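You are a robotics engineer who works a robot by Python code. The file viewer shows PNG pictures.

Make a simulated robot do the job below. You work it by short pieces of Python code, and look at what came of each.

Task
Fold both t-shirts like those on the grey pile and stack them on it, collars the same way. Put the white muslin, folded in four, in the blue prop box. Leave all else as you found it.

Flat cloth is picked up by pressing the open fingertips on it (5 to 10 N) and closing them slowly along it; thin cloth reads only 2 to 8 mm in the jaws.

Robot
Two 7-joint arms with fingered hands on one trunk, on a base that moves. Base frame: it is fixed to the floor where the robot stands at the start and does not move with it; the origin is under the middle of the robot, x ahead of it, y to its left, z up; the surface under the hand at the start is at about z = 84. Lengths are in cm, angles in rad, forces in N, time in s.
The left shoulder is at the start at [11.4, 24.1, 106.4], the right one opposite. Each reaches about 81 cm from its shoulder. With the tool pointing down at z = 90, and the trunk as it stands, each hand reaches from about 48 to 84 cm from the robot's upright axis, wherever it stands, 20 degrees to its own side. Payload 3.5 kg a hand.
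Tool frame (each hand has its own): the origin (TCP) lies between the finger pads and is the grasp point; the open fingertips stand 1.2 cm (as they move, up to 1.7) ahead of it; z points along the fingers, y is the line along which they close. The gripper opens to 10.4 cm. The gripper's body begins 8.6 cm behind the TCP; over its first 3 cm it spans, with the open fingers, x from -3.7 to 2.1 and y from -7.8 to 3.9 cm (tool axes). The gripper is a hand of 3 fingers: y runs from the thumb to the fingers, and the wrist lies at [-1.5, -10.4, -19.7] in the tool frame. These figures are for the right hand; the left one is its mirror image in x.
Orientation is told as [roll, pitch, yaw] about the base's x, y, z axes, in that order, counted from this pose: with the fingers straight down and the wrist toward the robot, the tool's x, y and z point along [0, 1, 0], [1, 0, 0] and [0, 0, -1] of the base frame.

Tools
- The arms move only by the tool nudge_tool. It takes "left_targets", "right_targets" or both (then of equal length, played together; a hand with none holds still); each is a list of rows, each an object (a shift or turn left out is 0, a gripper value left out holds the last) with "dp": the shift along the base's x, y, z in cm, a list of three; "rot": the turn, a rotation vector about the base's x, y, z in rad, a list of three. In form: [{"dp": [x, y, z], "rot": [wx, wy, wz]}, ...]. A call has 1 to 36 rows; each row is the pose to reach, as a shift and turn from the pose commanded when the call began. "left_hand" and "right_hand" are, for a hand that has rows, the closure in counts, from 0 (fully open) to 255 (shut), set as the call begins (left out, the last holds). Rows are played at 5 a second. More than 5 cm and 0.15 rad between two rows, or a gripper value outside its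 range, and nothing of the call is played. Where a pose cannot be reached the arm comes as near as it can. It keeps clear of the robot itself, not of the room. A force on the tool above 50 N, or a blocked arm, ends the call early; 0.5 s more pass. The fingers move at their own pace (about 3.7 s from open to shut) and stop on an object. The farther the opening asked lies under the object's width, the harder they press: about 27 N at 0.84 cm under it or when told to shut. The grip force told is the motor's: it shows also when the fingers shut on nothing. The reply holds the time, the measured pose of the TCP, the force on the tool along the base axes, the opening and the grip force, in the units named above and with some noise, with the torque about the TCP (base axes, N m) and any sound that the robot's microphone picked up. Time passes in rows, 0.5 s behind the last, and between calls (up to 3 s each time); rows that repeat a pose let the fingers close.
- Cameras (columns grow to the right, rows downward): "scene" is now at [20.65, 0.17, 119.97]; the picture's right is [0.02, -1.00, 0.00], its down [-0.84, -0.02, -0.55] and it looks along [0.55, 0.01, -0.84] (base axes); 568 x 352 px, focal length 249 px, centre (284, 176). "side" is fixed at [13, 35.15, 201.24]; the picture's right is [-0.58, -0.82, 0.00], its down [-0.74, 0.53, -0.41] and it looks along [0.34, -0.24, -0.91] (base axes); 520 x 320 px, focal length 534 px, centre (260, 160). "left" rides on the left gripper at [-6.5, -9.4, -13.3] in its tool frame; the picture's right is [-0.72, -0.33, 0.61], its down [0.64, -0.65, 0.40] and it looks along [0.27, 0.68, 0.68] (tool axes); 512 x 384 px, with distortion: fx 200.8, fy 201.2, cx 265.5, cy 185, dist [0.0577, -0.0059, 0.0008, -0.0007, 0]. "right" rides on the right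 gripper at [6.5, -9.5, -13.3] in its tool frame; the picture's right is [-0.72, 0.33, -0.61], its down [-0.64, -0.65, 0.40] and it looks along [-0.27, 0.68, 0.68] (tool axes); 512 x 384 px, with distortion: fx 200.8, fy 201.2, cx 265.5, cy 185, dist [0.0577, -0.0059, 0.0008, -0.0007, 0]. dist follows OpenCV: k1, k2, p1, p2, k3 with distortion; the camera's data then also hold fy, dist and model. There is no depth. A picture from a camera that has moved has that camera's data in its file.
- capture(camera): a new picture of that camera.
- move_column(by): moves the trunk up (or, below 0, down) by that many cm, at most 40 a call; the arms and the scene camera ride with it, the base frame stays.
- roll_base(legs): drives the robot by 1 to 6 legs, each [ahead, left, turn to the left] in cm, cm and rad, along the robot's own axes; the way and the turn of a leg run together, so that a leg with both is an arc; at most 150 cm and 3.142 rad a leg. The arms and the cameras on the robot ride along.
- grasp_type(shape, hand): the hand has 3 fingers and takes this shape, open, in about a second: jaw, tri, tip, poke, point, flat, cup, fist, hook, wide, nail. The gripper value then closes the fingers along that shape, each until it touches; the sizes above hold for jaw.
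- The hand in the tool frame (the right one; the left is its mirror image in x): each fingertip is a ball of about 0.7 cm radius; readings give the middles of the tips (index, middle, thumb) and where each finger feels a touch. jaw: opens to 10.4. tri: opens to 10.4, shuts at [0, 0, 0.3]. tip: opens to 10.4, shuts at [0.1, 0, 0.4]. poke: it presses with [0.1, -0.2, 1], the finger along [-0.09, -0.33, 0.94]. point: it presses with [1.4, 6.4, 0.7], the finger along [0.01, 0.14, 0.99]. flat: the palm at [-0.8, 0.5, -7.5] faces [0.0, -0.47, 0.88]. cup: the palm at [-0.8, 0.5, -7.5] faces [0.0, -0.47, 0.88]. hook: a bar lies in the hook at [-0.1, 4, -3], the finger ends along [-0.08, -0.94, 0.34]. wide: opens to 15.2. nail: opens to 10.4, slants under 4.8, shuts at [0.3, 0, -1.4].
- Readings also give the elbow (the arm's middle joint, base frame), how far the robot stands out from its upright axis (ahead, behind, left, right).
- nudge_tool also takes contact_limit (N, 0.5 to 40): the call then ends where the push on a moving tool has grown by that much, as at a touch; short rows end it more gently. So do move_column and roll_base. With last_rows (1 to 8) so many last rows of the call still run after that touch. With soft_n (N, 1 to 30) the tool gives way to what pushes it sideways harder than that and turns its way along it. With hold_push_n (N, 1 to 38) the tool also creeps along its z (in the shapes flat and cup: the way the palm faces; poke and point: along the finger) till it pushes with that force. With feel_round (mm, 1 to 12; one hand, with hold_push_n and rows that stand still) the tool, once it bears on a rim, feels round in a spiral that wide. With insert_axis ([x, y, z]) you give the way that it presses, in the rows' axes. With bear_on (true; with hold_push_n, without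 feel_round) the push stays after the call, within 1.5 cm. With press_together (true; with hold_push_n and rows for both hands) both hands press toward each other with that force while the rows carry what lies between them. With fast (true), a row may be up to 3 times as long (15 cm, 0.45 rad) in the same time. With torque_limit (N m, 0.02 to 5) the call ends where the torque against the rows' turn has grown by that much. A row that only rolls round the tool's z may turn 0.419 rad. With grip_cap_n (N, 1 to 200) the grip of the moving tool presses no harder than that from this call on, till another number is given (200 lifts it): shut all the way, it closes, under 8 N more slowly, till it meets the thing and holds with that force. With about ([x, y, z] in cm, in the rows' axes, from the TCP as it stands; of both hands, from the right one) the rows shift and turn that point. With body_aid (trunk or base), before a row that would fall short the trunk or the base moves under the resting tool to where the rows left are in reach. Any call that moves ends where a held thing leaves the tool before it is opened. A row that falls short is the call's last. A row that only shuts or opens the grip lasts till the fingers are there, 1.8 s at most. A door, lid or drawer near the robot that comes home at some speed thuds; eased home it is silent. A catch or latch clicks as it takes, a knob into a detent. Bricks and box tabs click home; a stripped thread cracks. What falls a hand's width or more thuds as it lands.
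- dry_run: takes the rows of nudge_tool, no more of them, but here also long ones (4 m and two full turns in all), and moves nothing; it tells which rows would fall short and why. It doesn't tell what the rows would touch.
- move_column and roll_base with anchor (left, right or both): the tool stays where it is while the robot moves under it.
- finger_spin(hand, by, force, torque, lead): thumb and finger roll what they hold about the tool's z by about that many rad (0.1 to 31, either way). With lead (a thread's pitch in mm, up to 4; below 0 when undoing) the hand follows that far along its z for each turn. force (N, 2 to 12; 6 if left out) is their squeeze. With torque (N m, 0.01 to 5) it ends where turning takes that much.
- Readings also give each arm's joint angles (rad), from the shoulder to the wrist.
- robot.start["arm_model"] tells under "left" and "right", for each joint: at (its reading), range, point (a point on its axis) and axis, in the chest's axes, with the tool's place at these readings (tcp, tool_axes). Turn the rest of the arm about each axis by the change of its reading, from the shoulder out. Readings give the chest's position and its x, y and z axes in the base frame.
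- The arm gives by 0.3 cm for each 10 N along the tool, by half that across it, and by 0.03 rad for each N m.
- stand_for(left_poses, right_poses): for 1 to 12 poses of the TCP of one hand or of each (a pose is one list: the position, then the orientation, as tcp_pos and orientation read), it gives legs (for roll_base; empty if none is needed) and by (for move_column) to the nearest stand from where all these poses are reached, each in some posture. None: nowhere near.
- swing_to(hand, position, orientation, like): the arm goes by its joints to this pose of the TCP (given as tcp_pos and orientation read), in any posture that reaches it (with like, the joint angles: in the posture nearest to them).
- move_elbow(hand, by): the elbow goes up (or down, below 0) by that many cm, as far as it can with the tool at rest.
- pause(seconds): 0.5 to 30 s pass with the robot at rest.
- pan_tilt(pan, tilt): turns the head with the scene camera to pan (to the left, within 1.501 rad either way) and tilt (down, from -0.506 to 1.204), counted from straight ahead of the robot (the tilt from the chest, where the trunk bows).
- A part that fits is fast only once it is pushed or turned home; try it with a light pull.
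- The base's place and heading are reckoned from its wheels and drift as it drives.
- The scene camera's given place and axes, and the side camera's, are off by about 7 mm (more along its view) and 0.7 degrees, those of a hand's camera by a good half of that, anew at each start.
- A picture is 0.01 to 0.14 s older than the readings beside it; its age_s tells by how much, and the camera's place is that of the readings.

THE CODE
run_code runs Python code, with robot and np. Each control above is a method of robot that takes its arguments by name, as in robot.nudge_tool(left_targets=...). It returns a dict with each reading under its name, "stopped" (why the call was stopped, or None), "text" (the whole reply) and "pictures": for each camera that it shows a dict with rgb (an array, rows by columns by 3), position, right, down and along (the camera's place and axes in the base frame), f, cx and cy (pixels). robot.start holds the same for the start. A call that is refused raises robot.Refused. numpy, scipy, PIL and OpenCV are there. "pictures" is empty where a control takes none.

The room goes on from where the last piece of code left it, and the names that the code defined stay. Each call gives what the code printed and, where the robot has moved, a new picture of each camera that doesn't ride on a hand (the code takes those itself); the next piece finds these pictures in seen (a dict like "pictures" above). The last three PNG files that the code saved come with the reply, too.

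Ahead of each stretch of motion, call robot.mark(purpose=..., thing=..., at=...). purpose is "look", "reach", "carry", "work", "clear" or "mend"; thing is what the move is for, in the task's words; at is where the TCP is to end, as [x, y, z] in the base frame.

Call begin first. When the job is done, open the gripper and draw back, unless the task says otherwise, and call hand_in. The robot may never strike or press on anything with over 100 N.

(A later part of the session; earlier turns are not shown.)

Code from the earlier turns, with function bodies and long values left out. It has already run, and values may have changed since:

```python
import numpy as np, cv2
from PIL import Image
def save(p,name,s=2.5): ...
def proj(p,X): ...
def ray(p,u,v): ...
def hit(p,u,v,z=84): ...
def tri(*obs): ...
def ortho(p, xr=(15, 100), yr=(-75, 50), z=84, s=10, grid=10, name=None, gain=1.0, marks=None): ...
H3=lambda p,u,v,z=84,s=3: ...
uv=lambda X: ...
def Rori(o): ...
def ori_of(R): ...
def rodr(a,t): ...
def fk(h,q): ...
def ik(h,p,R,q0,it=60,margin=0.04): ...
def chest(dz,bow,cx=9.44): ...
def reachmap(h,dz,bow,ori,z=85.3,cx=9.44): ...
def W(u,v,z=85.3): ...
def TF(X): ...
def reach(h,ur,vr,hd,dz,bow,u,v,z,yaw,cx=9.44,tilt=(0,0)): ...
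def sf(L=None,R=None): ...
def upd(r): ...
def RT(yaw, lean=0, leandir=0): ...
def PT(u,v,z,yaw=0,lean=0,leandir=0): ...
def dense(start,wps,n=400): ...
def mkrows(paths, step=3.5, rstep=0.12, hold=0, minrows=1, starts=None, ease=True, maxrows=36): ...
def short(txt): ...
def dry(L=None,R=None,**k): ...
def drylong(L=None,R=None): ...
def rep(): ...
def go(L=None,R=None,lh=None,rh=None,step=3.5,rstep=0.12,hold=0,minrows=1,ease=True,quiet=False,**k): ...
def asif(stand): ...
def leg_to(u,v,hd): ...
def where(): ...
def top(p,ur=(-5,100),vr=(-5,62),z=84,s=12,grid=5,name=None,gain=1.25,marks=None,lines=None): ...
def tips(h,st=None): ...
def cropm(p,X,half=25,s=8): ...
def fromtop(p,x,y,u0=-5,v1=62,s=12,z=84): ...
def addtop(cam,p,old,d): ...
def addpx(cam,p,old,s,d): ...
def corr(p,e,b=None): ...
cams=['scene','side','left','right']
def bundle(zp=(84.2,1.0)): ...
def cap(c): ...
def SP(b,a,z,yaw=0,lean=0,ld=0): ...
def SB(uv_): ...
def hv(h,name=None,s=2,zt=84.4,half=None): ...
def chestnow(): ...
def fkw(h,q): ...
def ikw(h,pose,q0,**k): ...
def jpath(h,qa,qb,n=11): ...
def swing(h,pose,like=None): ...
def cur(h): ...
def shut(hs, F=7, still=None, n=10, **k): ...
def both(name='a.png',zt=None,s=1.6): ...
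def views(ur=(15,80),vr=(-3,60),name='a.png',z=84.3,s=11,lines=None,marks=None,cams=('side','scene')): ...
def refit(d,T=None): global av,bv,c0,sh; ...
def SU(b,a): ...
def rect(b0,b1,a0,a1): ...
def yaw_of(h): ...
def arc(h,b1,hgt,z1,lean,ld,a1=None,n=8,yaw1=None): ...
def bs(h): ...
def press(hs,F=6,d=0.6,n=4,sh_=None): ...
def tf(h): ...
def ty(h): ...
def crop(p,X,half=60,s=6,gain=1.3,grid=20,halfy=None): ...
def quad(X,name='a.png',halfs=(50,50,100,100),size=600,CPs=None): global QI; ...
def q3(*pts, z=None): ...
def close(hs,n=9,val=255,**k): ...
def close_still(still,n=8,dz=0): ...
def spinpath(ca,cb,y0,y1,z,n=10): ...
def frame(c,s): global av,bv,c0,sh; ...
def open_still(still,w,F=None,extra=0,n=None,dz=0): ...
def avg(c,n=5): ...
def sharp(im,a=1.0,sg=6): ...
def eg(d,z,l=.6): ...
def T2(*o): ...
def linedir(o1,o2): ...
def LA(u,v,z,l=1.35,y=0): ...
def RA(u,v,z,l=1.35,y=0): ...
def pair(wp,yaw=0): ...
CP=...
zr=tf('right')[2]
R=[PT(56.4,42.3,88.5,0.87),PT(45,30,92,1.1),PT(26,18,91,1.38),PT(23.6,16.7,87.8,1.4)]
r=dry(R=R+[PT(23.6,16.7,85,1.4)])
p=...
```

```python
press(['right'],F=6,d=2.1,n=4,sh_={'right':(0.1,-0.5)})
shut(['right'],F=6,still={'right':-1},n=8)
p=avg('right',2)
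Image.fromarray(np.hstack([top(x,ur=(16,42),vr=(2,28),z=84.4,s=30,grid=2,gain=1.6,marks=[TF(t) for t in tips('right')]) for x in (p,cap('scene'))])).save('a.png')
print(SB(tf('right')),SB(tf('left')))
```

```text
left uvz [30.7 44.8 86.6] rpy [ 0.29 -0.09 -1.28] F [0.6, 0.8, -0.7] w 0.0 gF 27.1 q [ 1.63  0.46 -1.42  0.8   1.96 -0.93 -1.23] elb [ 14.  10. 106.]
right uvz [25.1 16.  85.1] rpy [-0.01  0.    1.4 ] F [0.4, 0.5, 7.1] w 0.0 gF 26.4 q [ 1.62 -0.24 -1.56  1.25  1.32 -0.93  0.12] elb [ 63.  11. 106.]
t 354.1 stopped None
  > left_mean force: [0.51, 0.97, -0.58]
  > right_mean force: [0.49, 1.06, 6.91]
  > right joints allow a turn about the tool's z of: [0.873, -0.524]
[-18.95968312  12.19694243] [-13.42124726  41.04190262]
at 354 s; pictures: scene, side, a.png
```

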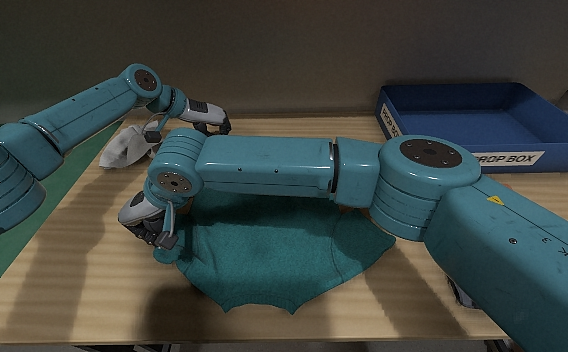

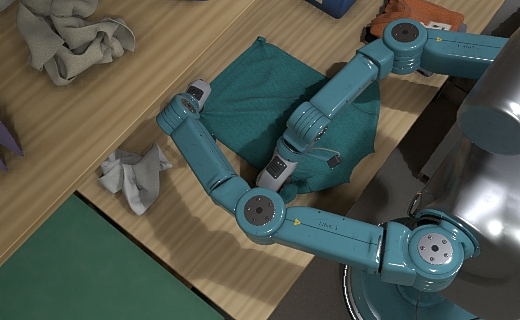

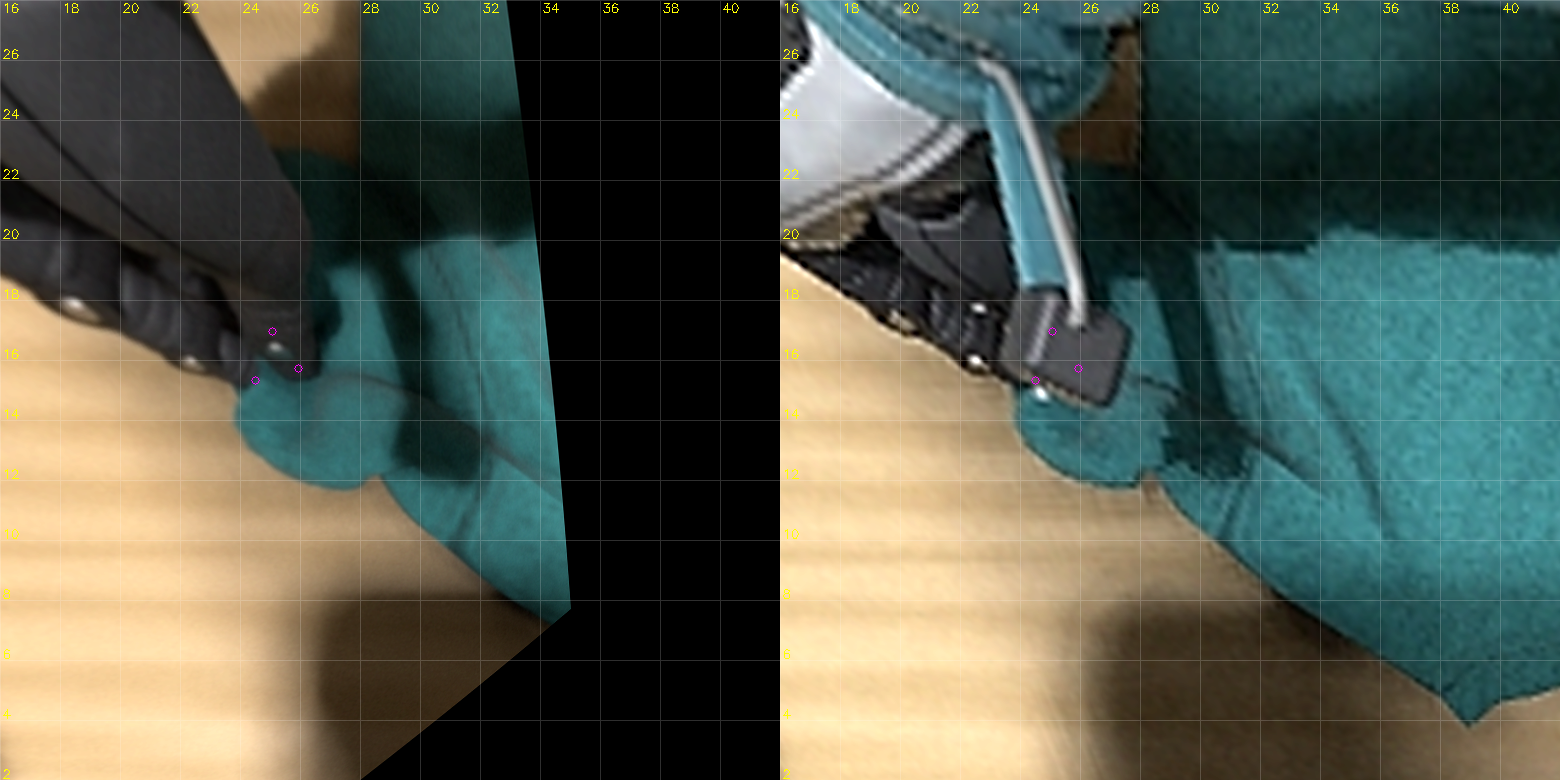

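```python
R=arc('right',1.3,9.0,87.2,0.35,-np.pi/2,a1=12.0)
L=[]
for t in np.arange(1,9)/8:
    s=(1-np.cos(np.pi*t))/2
    L.append(SP(-13.4+8.5*s,41.0,86.6+0.4*t+3.2*np.sin(np.pi*t),-1.27,0.3+0.15*t,-0.9*t))
r=dry(L,R,step=2.5)
if 'every row' in r['text']:
    robot.mark(purpose='work',thing='teal t-shirt, fold left side in',at=[float(x) for x in R[-1][0]])
    go(L,R,step=2.5)
    views(ur=(20,75),vr=(-5,55),name='a.png',s=13,lines=[rect(-8.8,8.8,0,43)])
    both('b.png')
```

```text
15 rows: every row is in reach
left uvz [39.2 44.8 87. ] rpy [ 0.17 -0.42 -1.31] F [1.0, 0.7, -0.2] w 0.0 gF 26.7 q [ 1.51  0.31 -1.17  0.62  2.15 -0.96 -1.43] elb [ 18.  11. 103.]
right uvz [45.5 15.8 87.2] rpy [-0.06  0.35  1.39] F [1.3, -1.0, -0.5] w 0.0 gF 26.8 q [ 1.79  0.21 -1.6   1.77  1.46 -1.25  0.16] elb [ 76.  13. 110.]
t 358.0 stopped None
  > left joints allow a turn about the tool's z of: [0.0, -0.524]
  > right joints allow a turn about the tool's z of: [2.094, -1.745]
at 358 s; pictures: scene, side, a.png, b.png
```

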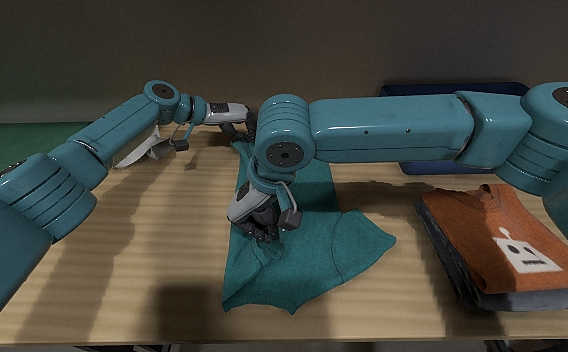

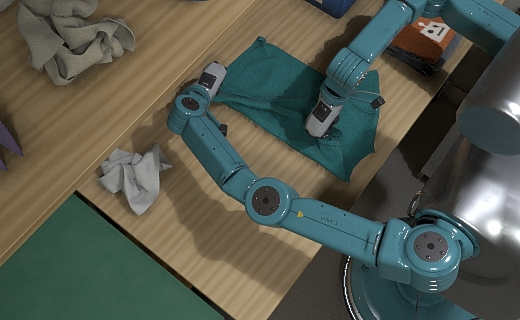

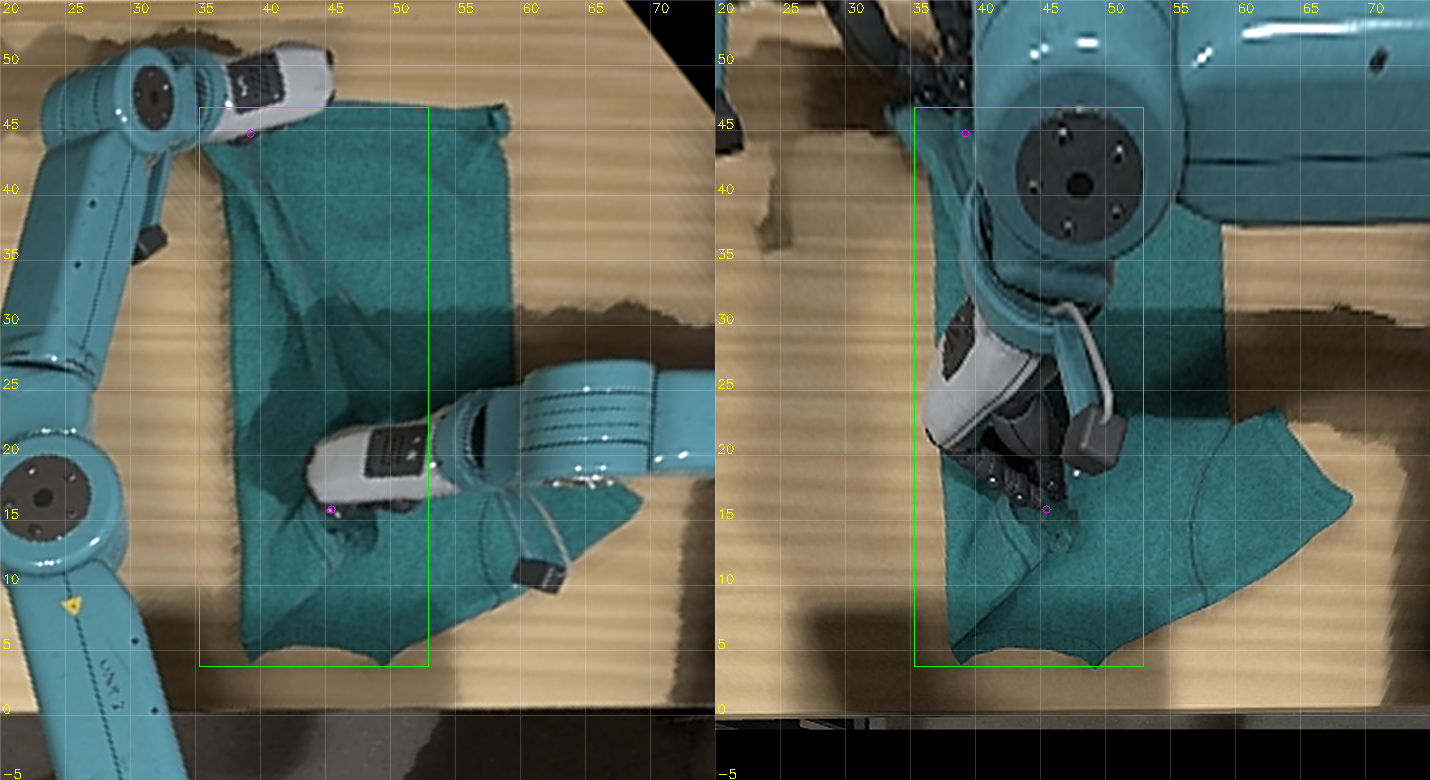

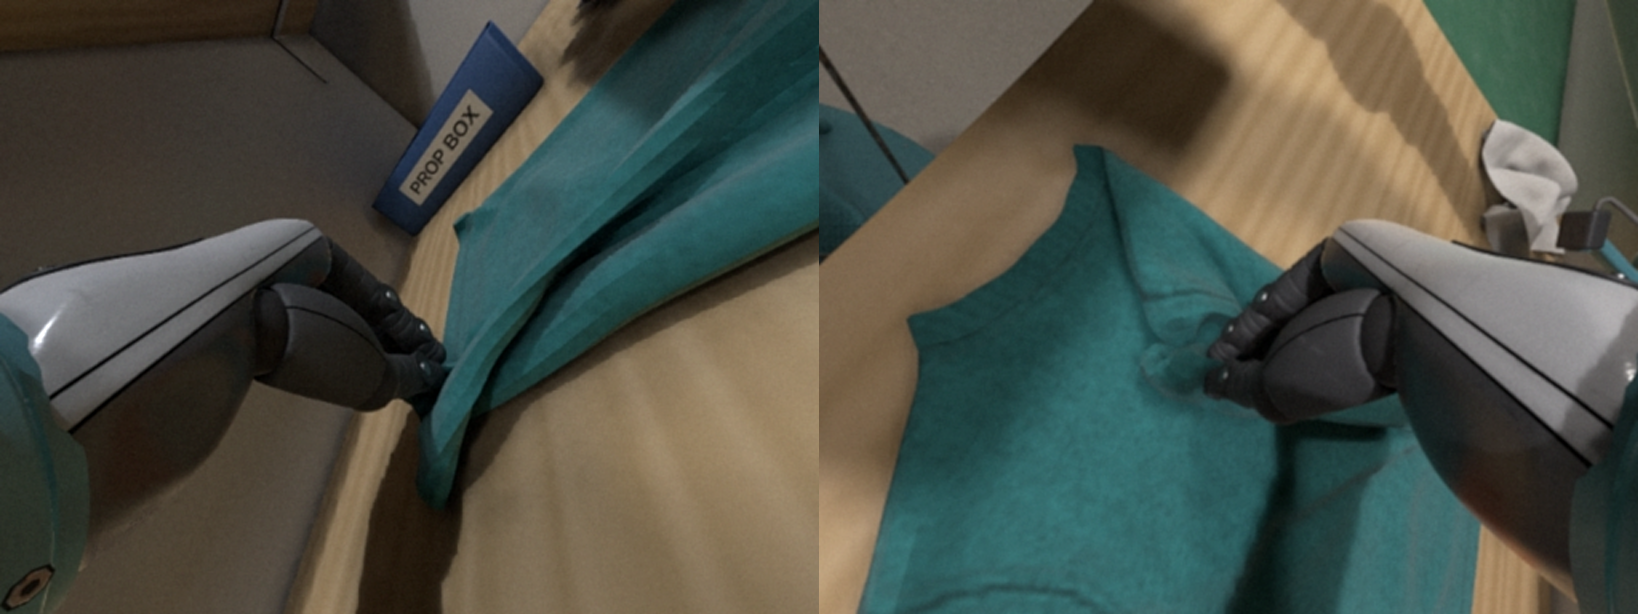

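```python
Rw=[(-2,91.8,0.25),(-8,93.8,0.1),(-14.5,91.3,0.0),(-15.5,89.3,0.0)]
Lw=[(-7,88.3,0.75),(-10,88.4,0.4),(-12.4,87.4,0.1),(-12.8,87.0,0.05)]
R=[SP(b,12.0,z,1.4,l,-np.pi/2) for b,z,l in Rw]
L=[SP(b,41.0,z,-1.27,0.3+0.15*t,-0.9*t) for b,z,t in Lw]
robot.mark(purpose='mend',thing='teal t-shirt, left flap',at=[float(x) for x in R[-1][0]])
go(L,R,step=2.5)
views(ur=(20,75),vr=(-5,55),name='a.png',s=13,lines=[rect(-8.8,8.8,0,43)])
both('b.png')
```

```text
left uvz [31.2 44.8 87. ] rpy [ 0.3  -0.1  -1.29] F [0.7, 1.1, 0.0] w 0.0 gF 27.1 q [ 1.62  0.47 -1.4   0.83  1.94 -0.92 -1.22] elb [ 14.  10. 106.]
right uvz [28.6 15.7 89.4] rpy [-0.    0.    1.39] F [0.0, 0.0, 0.2] w 0.0 gF 27.1 q [ 1.75 -0.11 -1.57  1.44  1.41 -0.94  0.2 ] elb [ 67.  12. 109.]
t 360.7 stopped None
  > left joints allow a turn about the tool's z of: [0.175, -0.349]
  > right joints allow a turn about the tool's z of: [1.222, -0.873]
at 361 s; pictures: scene, side, a.png, b.png
```

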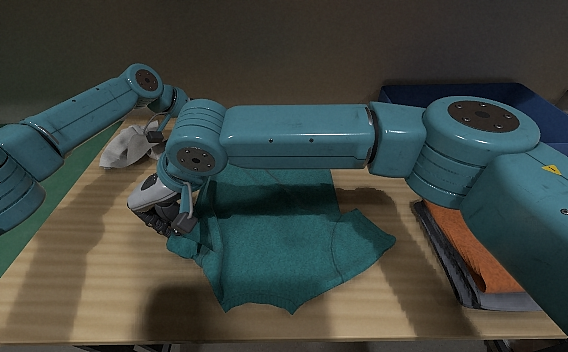

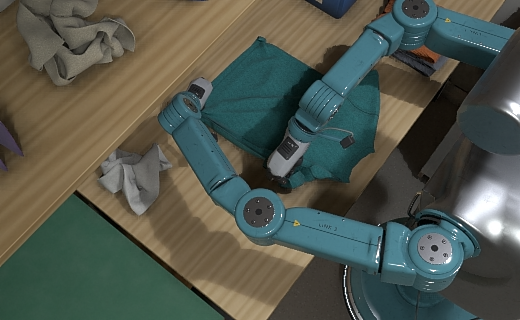

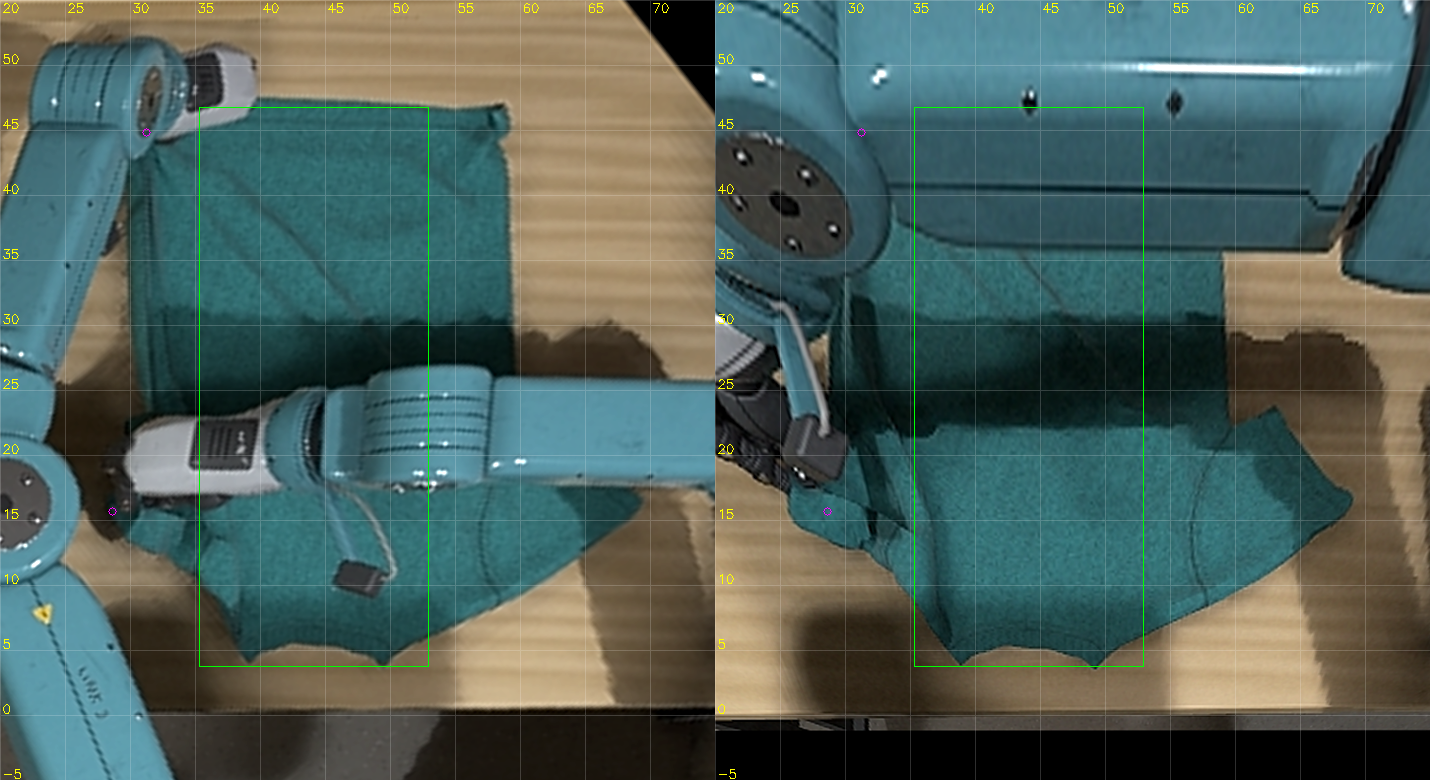

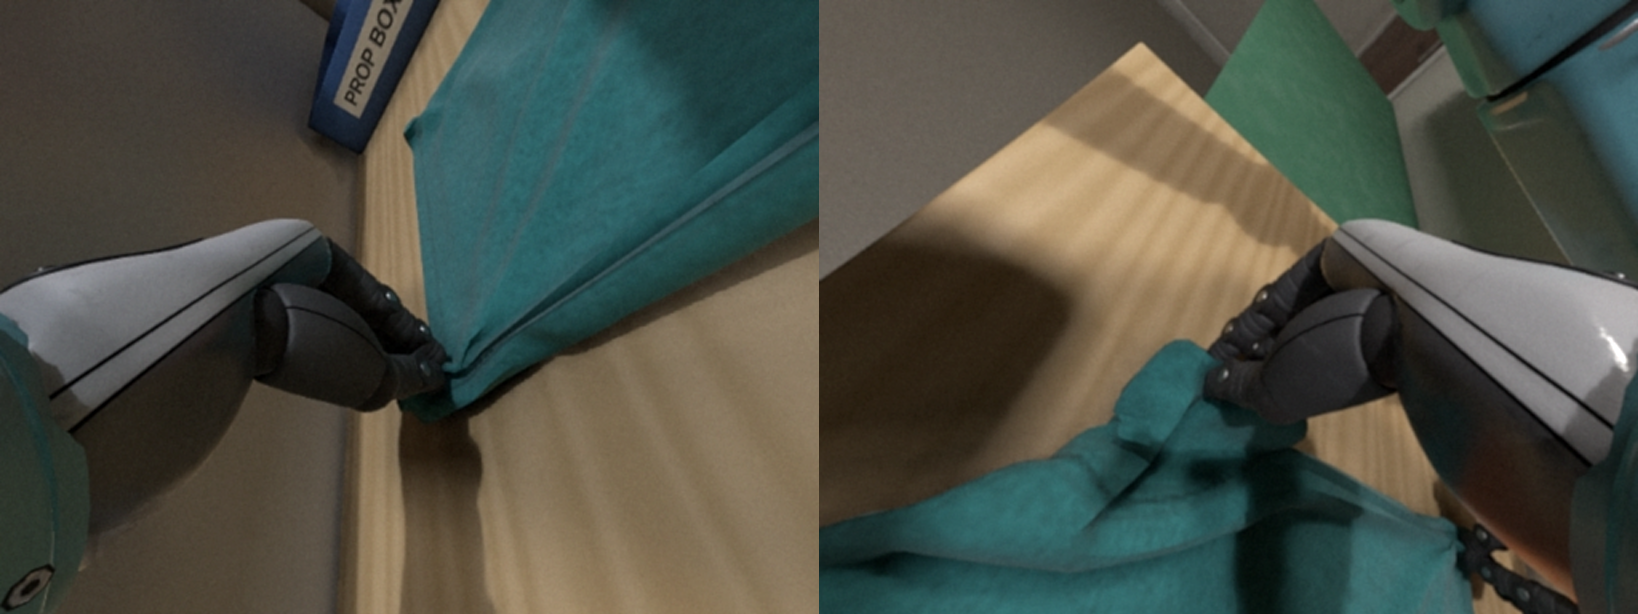

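```python
go([SP(-13.8,41.0,86.4,-1.27,0.3,0)],[SP(-19,11.8,88,1.4),SP(-20.8,11.8,86.4,1.4)],step=1.5)
views(ur=(15,75),vr=(-5,55),name='a.png',s=13,lines=[rect(-8.8,8.8,0,43)])
both('b.png')
```

```text
Traceback (most recent call last):
  File "code114", line 1, in <module>
    go([SP(-13.8,41.0,86.4,-1.27,0.3,0)],[SP(-19,11.8,88,1.4),SP(-20.8,11.8,86.4,1.4)],step=1.5)
    ~~^^^^^^^^^^^^^^^^^^^^^^^^^^^^^^^^^^^^^^^^^^^^^^^^^^^^^^^^^^^^^^^^^^^^^^^^^^^^^^^^^^^^^^^^^^
  File "code8", line 63, in go
    rows=mkrows({h:w for h,w in(('left',L),('right',R)) if w},step=step,rstep=rstep,hold=hold,minrows=minrows,ease=ease)
  File "code8", line 32, in mkrows
    pp=PchipInterpolator(T,P)(tt);rr=Slerp(T,Rs)(tt)
       ~~~~~~~~~~~~~~~~~^^^^^
ValueError: The length of `y` along `axis`=0 doesn't match the length of `x`
at 361 s; pictures: none, as the robot has not moved
```

```python
go([SP(-13.4,41.0,86.7,-1.27,0.3,0),SP(-13.8,41.0,86.4,-1.27,0.3,0)],[SP(-19,11.8,88,1.4),SP(-20.8,11.8,86.4,1.4)],step=1.5)
views(ur=(15,75),vr=(-5,55),name='a.png',s=13,lines=[rect(-8.8,8.8,0,43)])
both('b.png')
```

```text
left uvz [30.3 44.8 86.4] rpy [ 0.29 -0.09 -1.28] F [0.2, 0.4, -0.5] w 0.0 gF 27.1 q [ 1.62  0.46 -1.39  0.79  1.94 -0.94 -1.25] elb [ 14.  10. 106.]
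right uvz [23.3 15.6 86.3] rpy [ 0.  -0.   1.4] F [-0.1, -0.6, 0.8] w 0.0 gF 26.6 q [ 1.67 -0.3  -1.59  1.18  1.4  -0.89  0.11] elb [ 61.  10. 107.]
t 362.3 stopped None
  > left joints allow a turn about the tool's z of: [0.175, -0.349]
  > right joints allow a turn about the tool's z of: [0.698, -0.349]
at 362 s; pictures: scene, side, a.png, b.png
```

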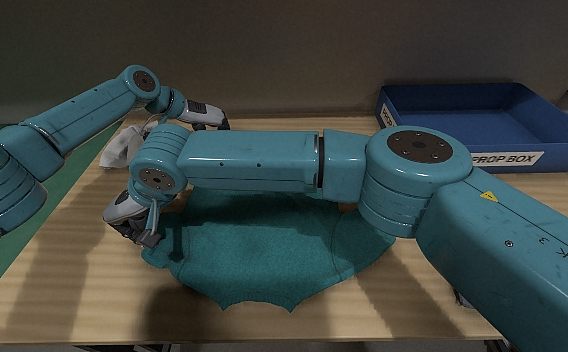

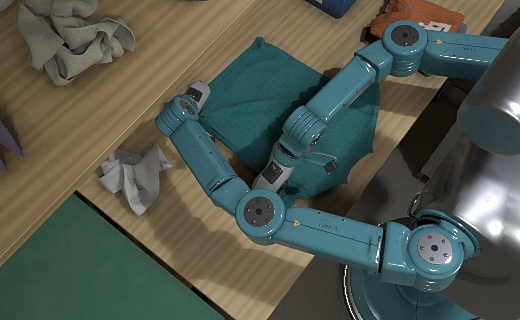

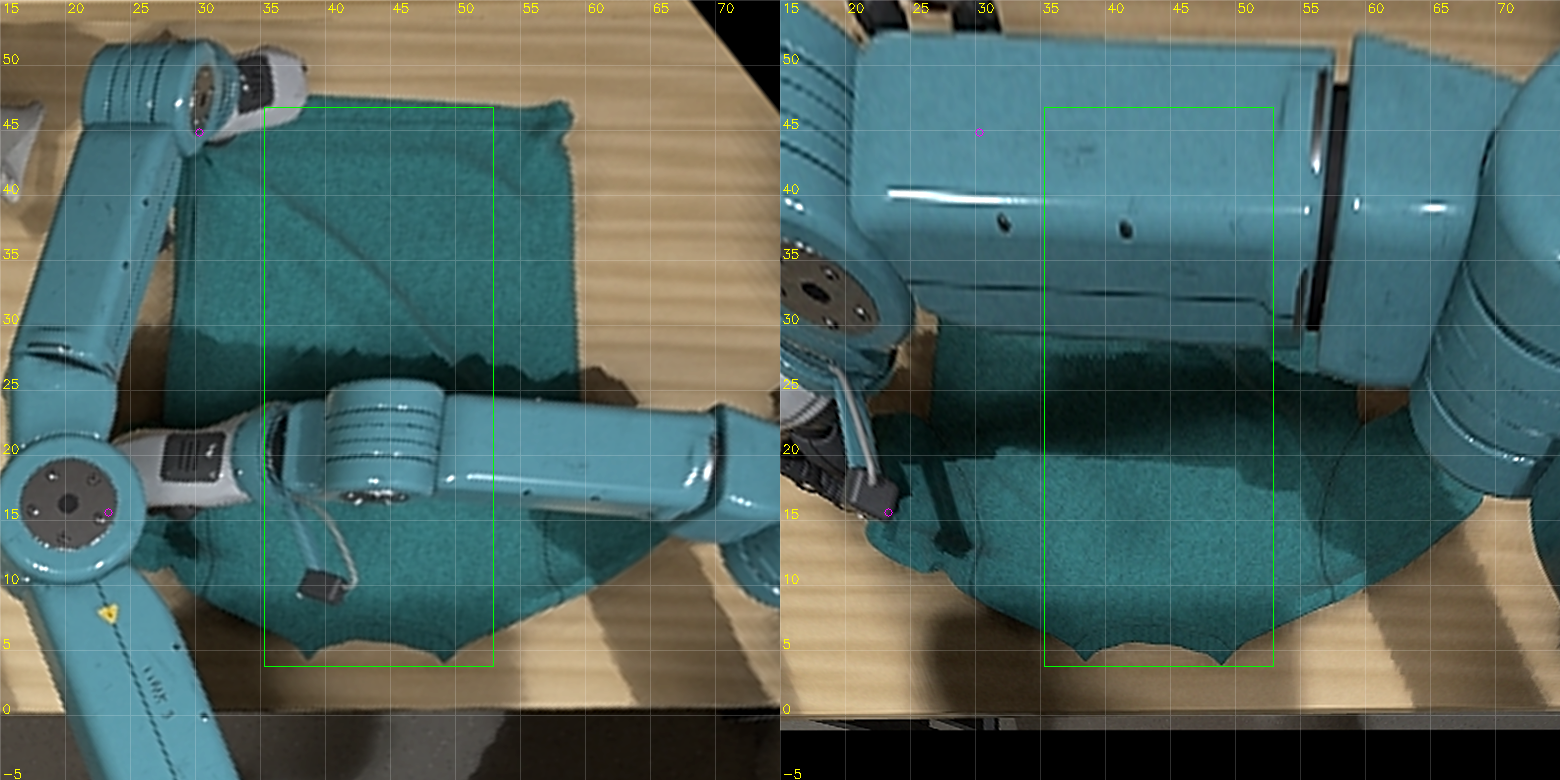

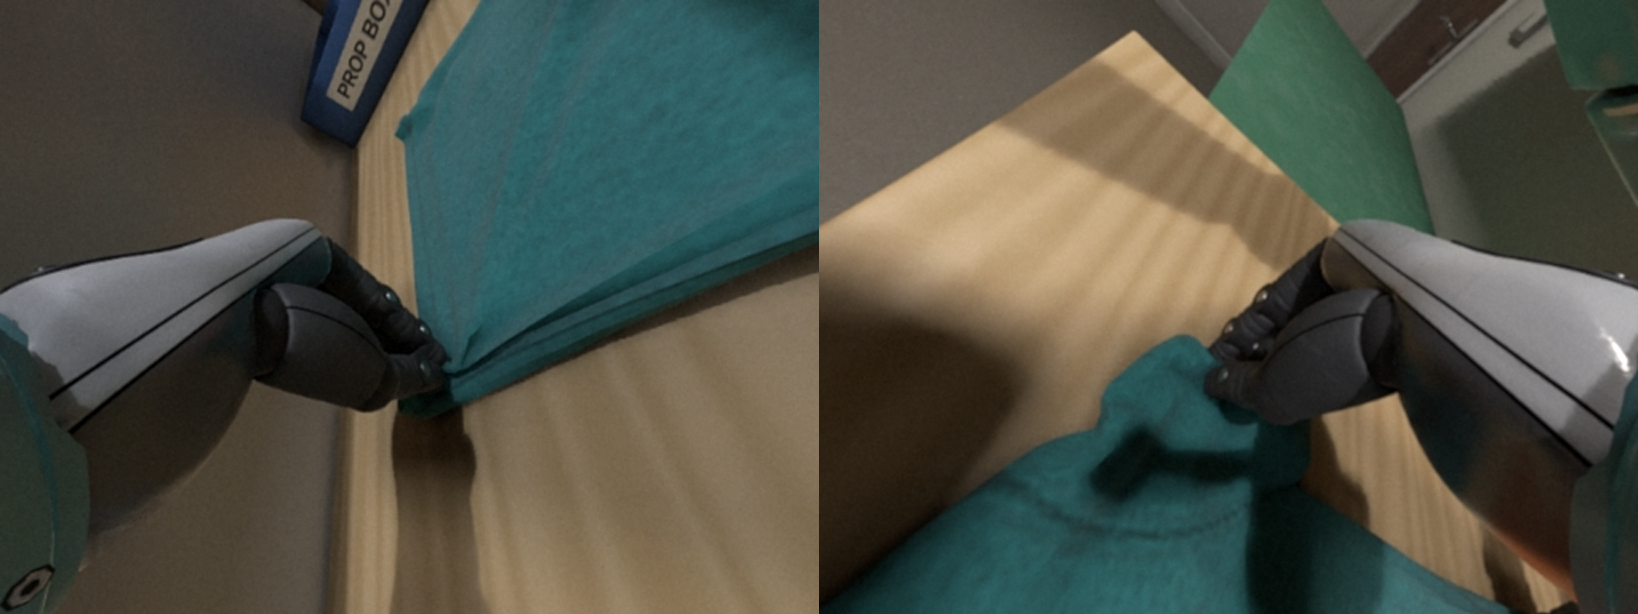

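```python
frame((43.4,4.0),0.0)
Rw=[(-14,90.6,0.08),(-8.5,92.3,0.18),(-3,90.2,0.28),(1.3,87.2,0.35)]
Lw=[(-11,88,0.25),(-8.5,88.6,0.5),(-6.8,87.9,0.8),(-5.1,87.0,1.0)]
R=[SP(b,11.7,z,1.4,l,-np.pi/2) for b,z,l in Rw]
L=[SP(b,40.8,z,-1.27,0.3+0.15*t,-0.9*t) for b,z,t in Lw]
robot.mark(purpose='work',thing='teal t-shirt, fold left side in',at=[float(x) for x in R[-1][0]])
go(L,R,step=2.0)
views(ur=(20,75),vr=(-5,55),name='a.png',s=13,lines=[rect(-8.8,8.8,0,43)])
both('b.png')
```

```text
left uvz [38.3 44.8 87. ] rpy [ 0.17 -0.41 -1.3 ] F [0.0, 1.7, -0.4] w 0.0 gF 27.2 q [ 1.5   0.32 -1.15  0.61  2.14 -0.97 -1.44] elb [ 18.  11. 103.]
right uvz [44.8 15.8 87.2] rpy [-0.06  0.35  1.39] F [1.1, 0.2, -0.5] w 0.0 gF 27.5 q [ 1.83  0.18 -1.65  1.75  1.48 -1.21  0.18] elb [ 76.  13. 111.]
t 365.6 stopped None
  > left joints allow a turn about the tool's z of: [0.0, -0.524]
  > right joints allow a turn about the tool's z of: [2.094, -1.571]
at 367 s; pictures: scene, side, a.png, b.png
```

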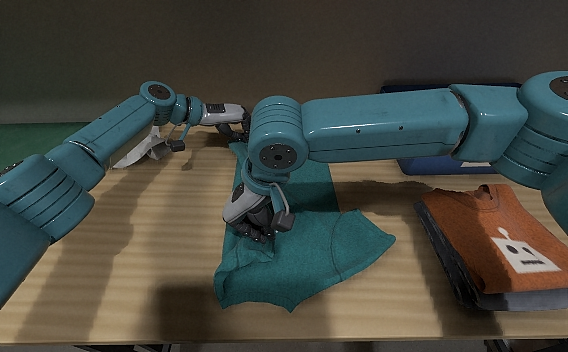

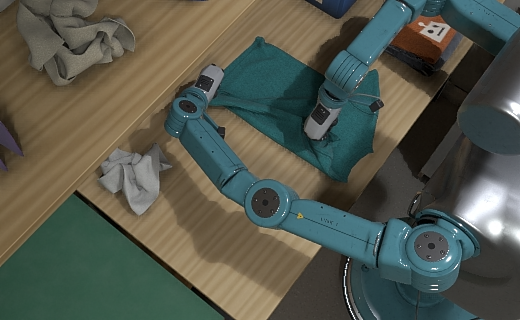

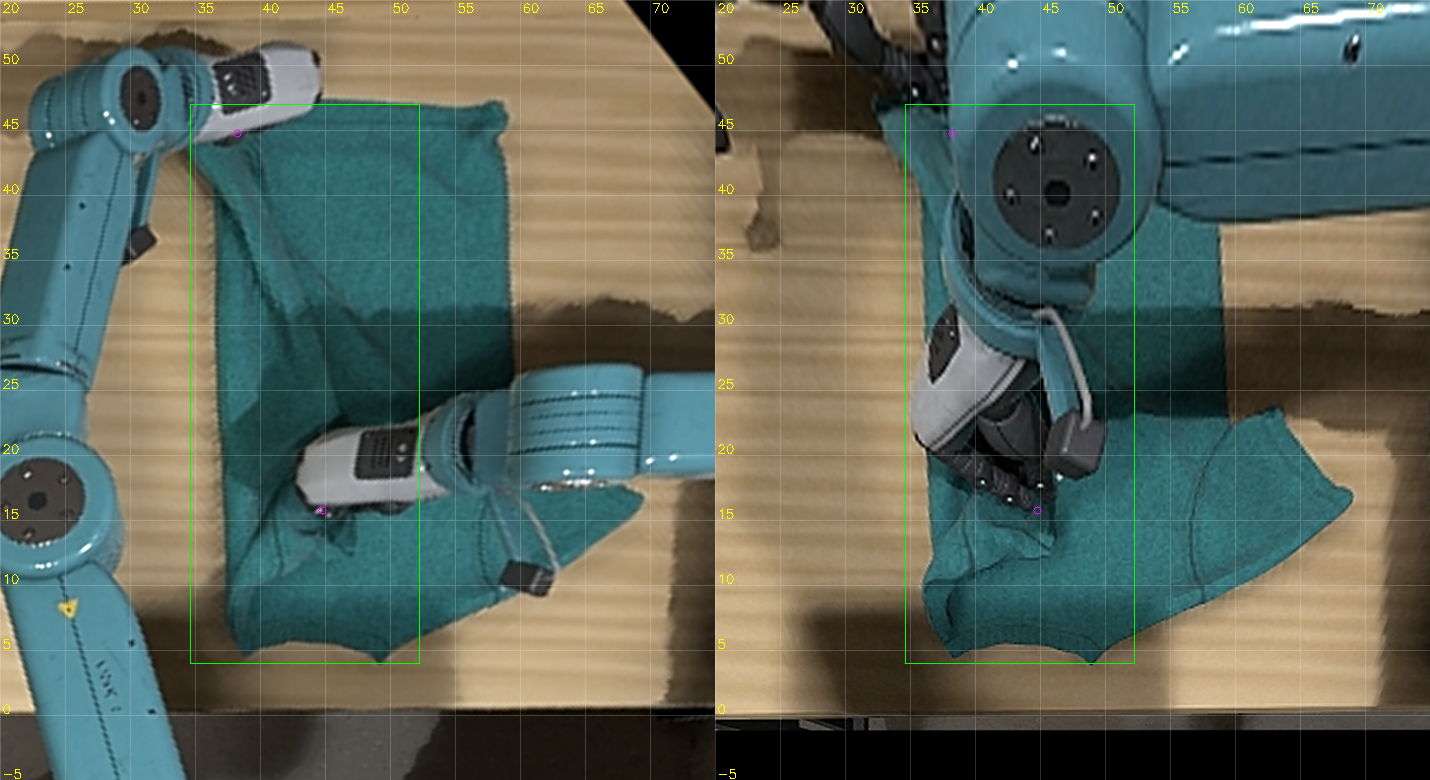

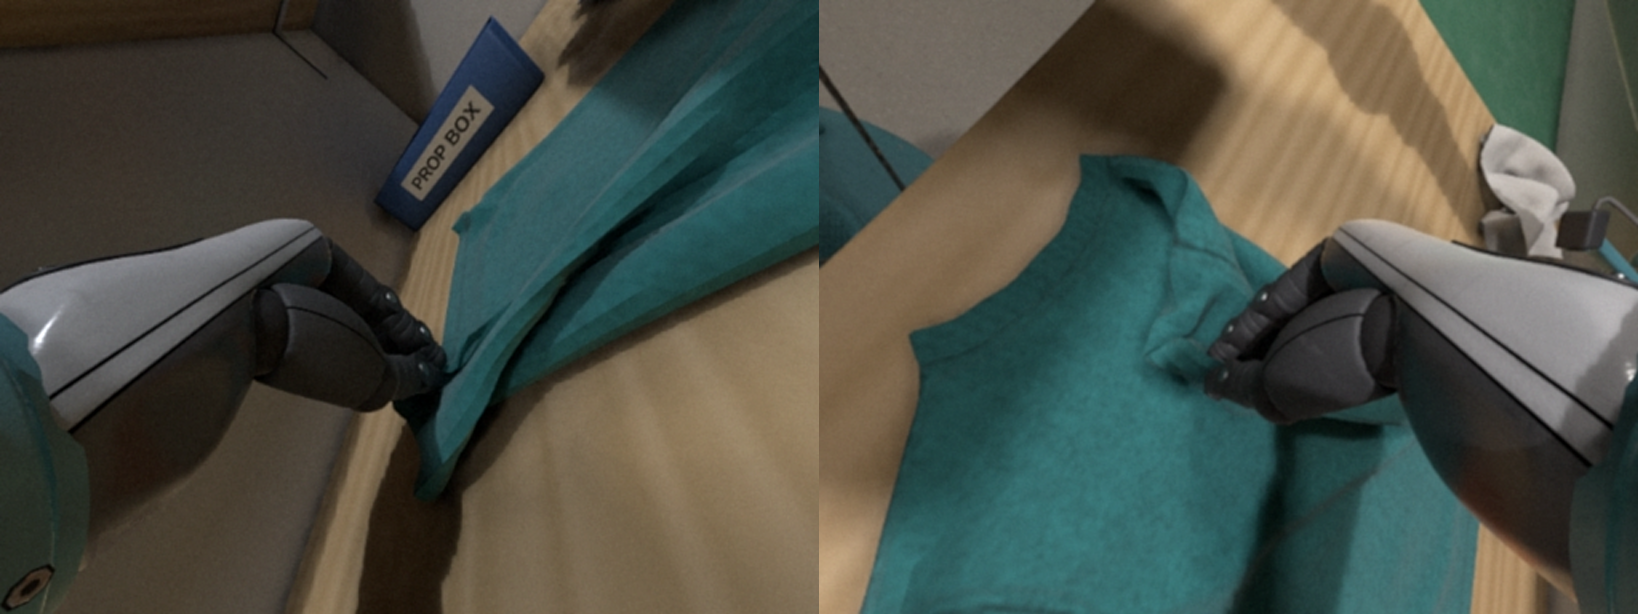

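```python
go([SP(-6.3,40.0,86.3,-1.27,0.45,-0.9)],[SP(3.0,11.8,86.7,1.4,0.35,-np.pi/2)],step=0.7)
views(ur=(20,75),vr=(-5,55),name='a.png',s=13,lines=[rect(-8.8,8.8,0,43)])
both('b.png')
```

```text
left uvz [37.2 44.  86.3] rpy [ 0.17 -0.41 -1.31] F [1.4, 0.1, 0.3] w 0.0 gF 26.1 q [ 1.47  0.37 -1.15  0.68  2.14 -0.97 -1.43] elb [ 16.  10. 103.]
right uvz [46.3 15.8 86.7] rpy [-0.05  0.35  1.39] F [1.5, -0.4, -1.2] w 0.0 gF 26.5 q [ 1.83  0.23 -1.67  1.79  1.49 -1.19  0.16] elb [ 77.  12. 111.]
t 367.7 stopped None
  > left joints allow a turn about the tool's z of: [0.175, -0.524]
  > right joints allow a turn about the tool's z of: [2.269, -1.745]
at 368 s; pictures: scene, side, a.png, b.png
```

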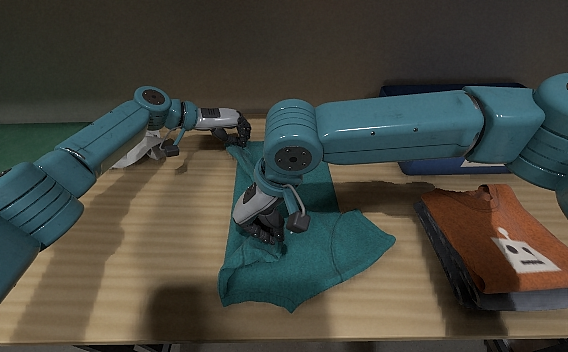

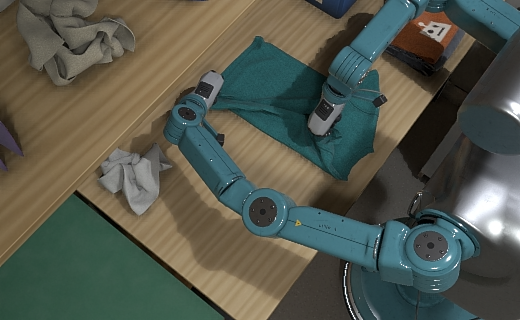

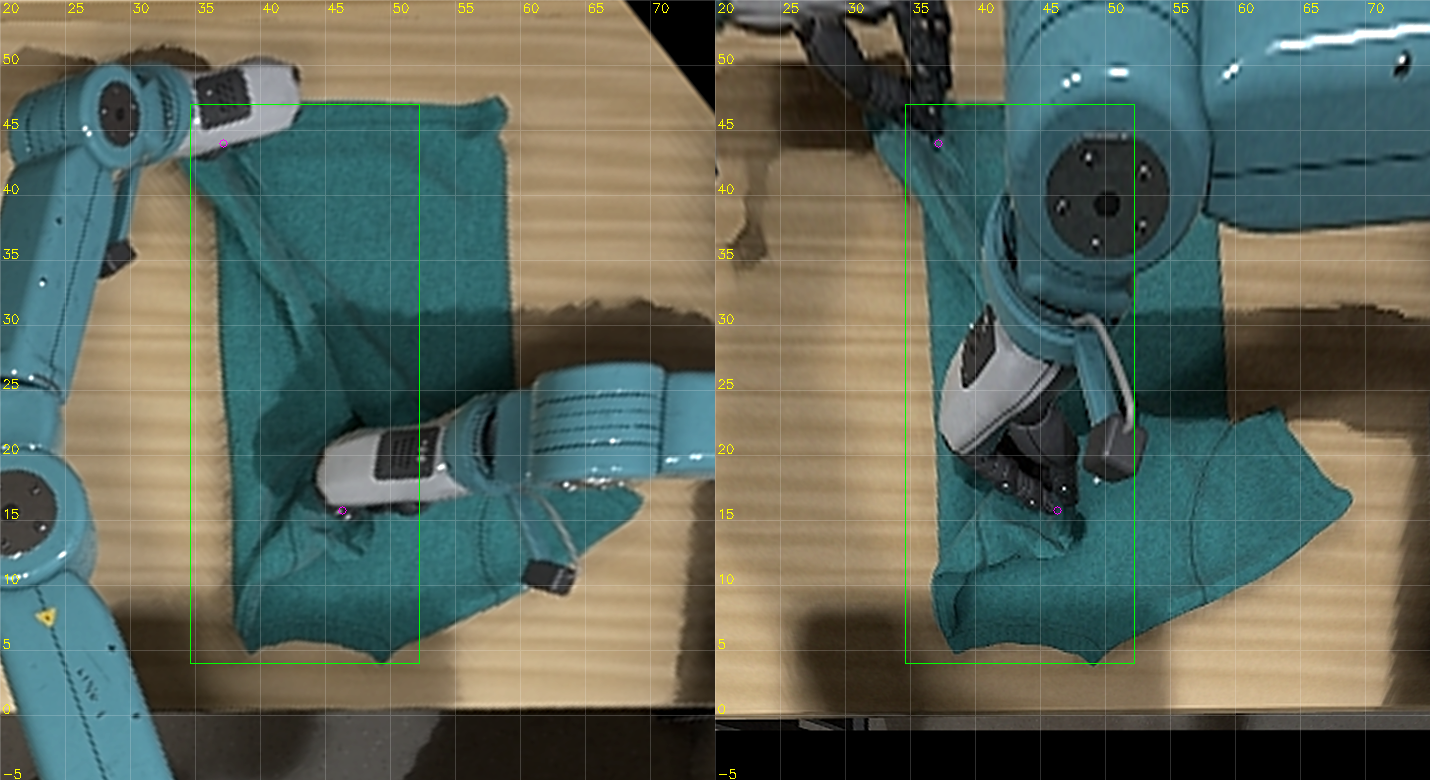

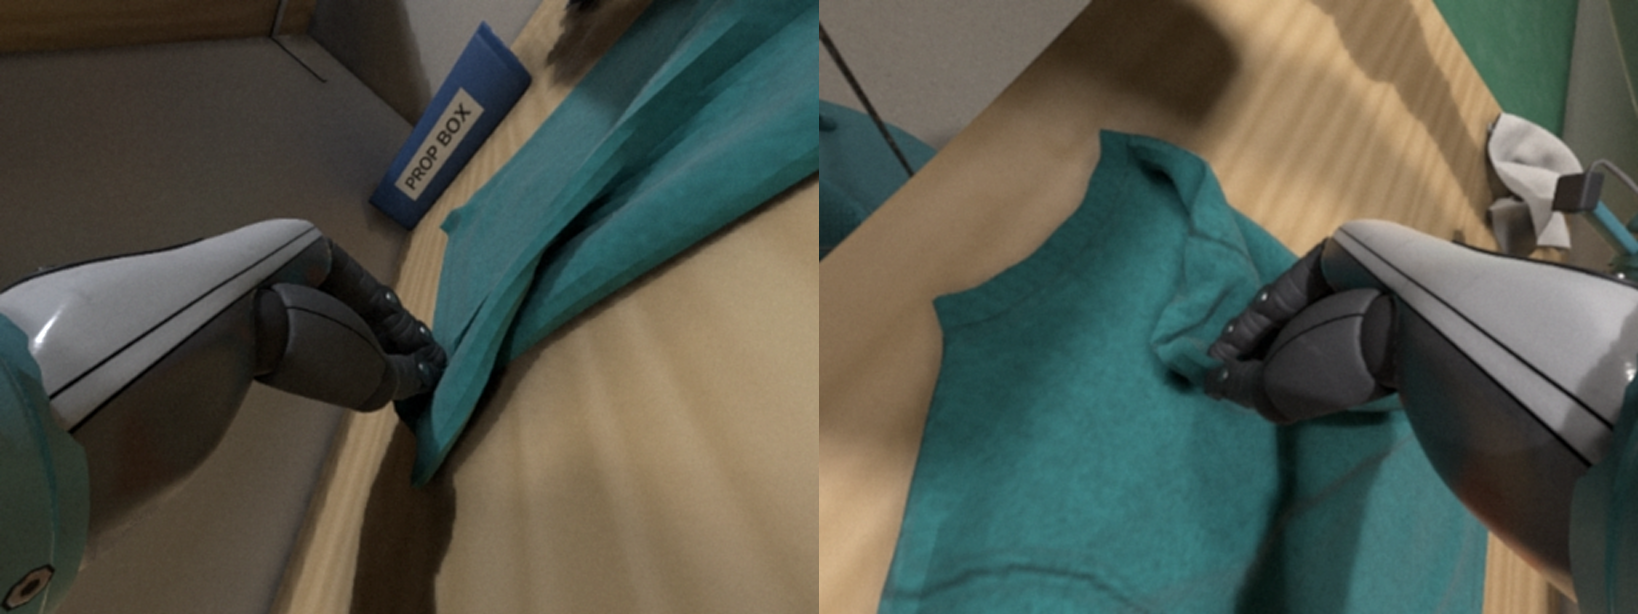

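```python
for c in cams: CP[c]=avg(c,4)
ims=[]
for c,X,hf in (('scene',W(41,13,86),55),('side',W(41,18,86),55),('right',W(40,12,86),110),('left',W(38,33,86),150)):
    im,info=crop(CP[c],X,hf,375/hf);im=np.clip(im[:750,:750]*1.6,0,255).astype(np.uint8);o=np.zeros((750,750,3),np.uint8);o[:im.shape[0],:im.shape[1]]=im;ims.append(o)
Image.fromarray(np.vstack([np.hstack(ims[:2]),np.hstack(ims[2:])])).save('a.png')
```

```text
at 368 s; pictures: a.png
```

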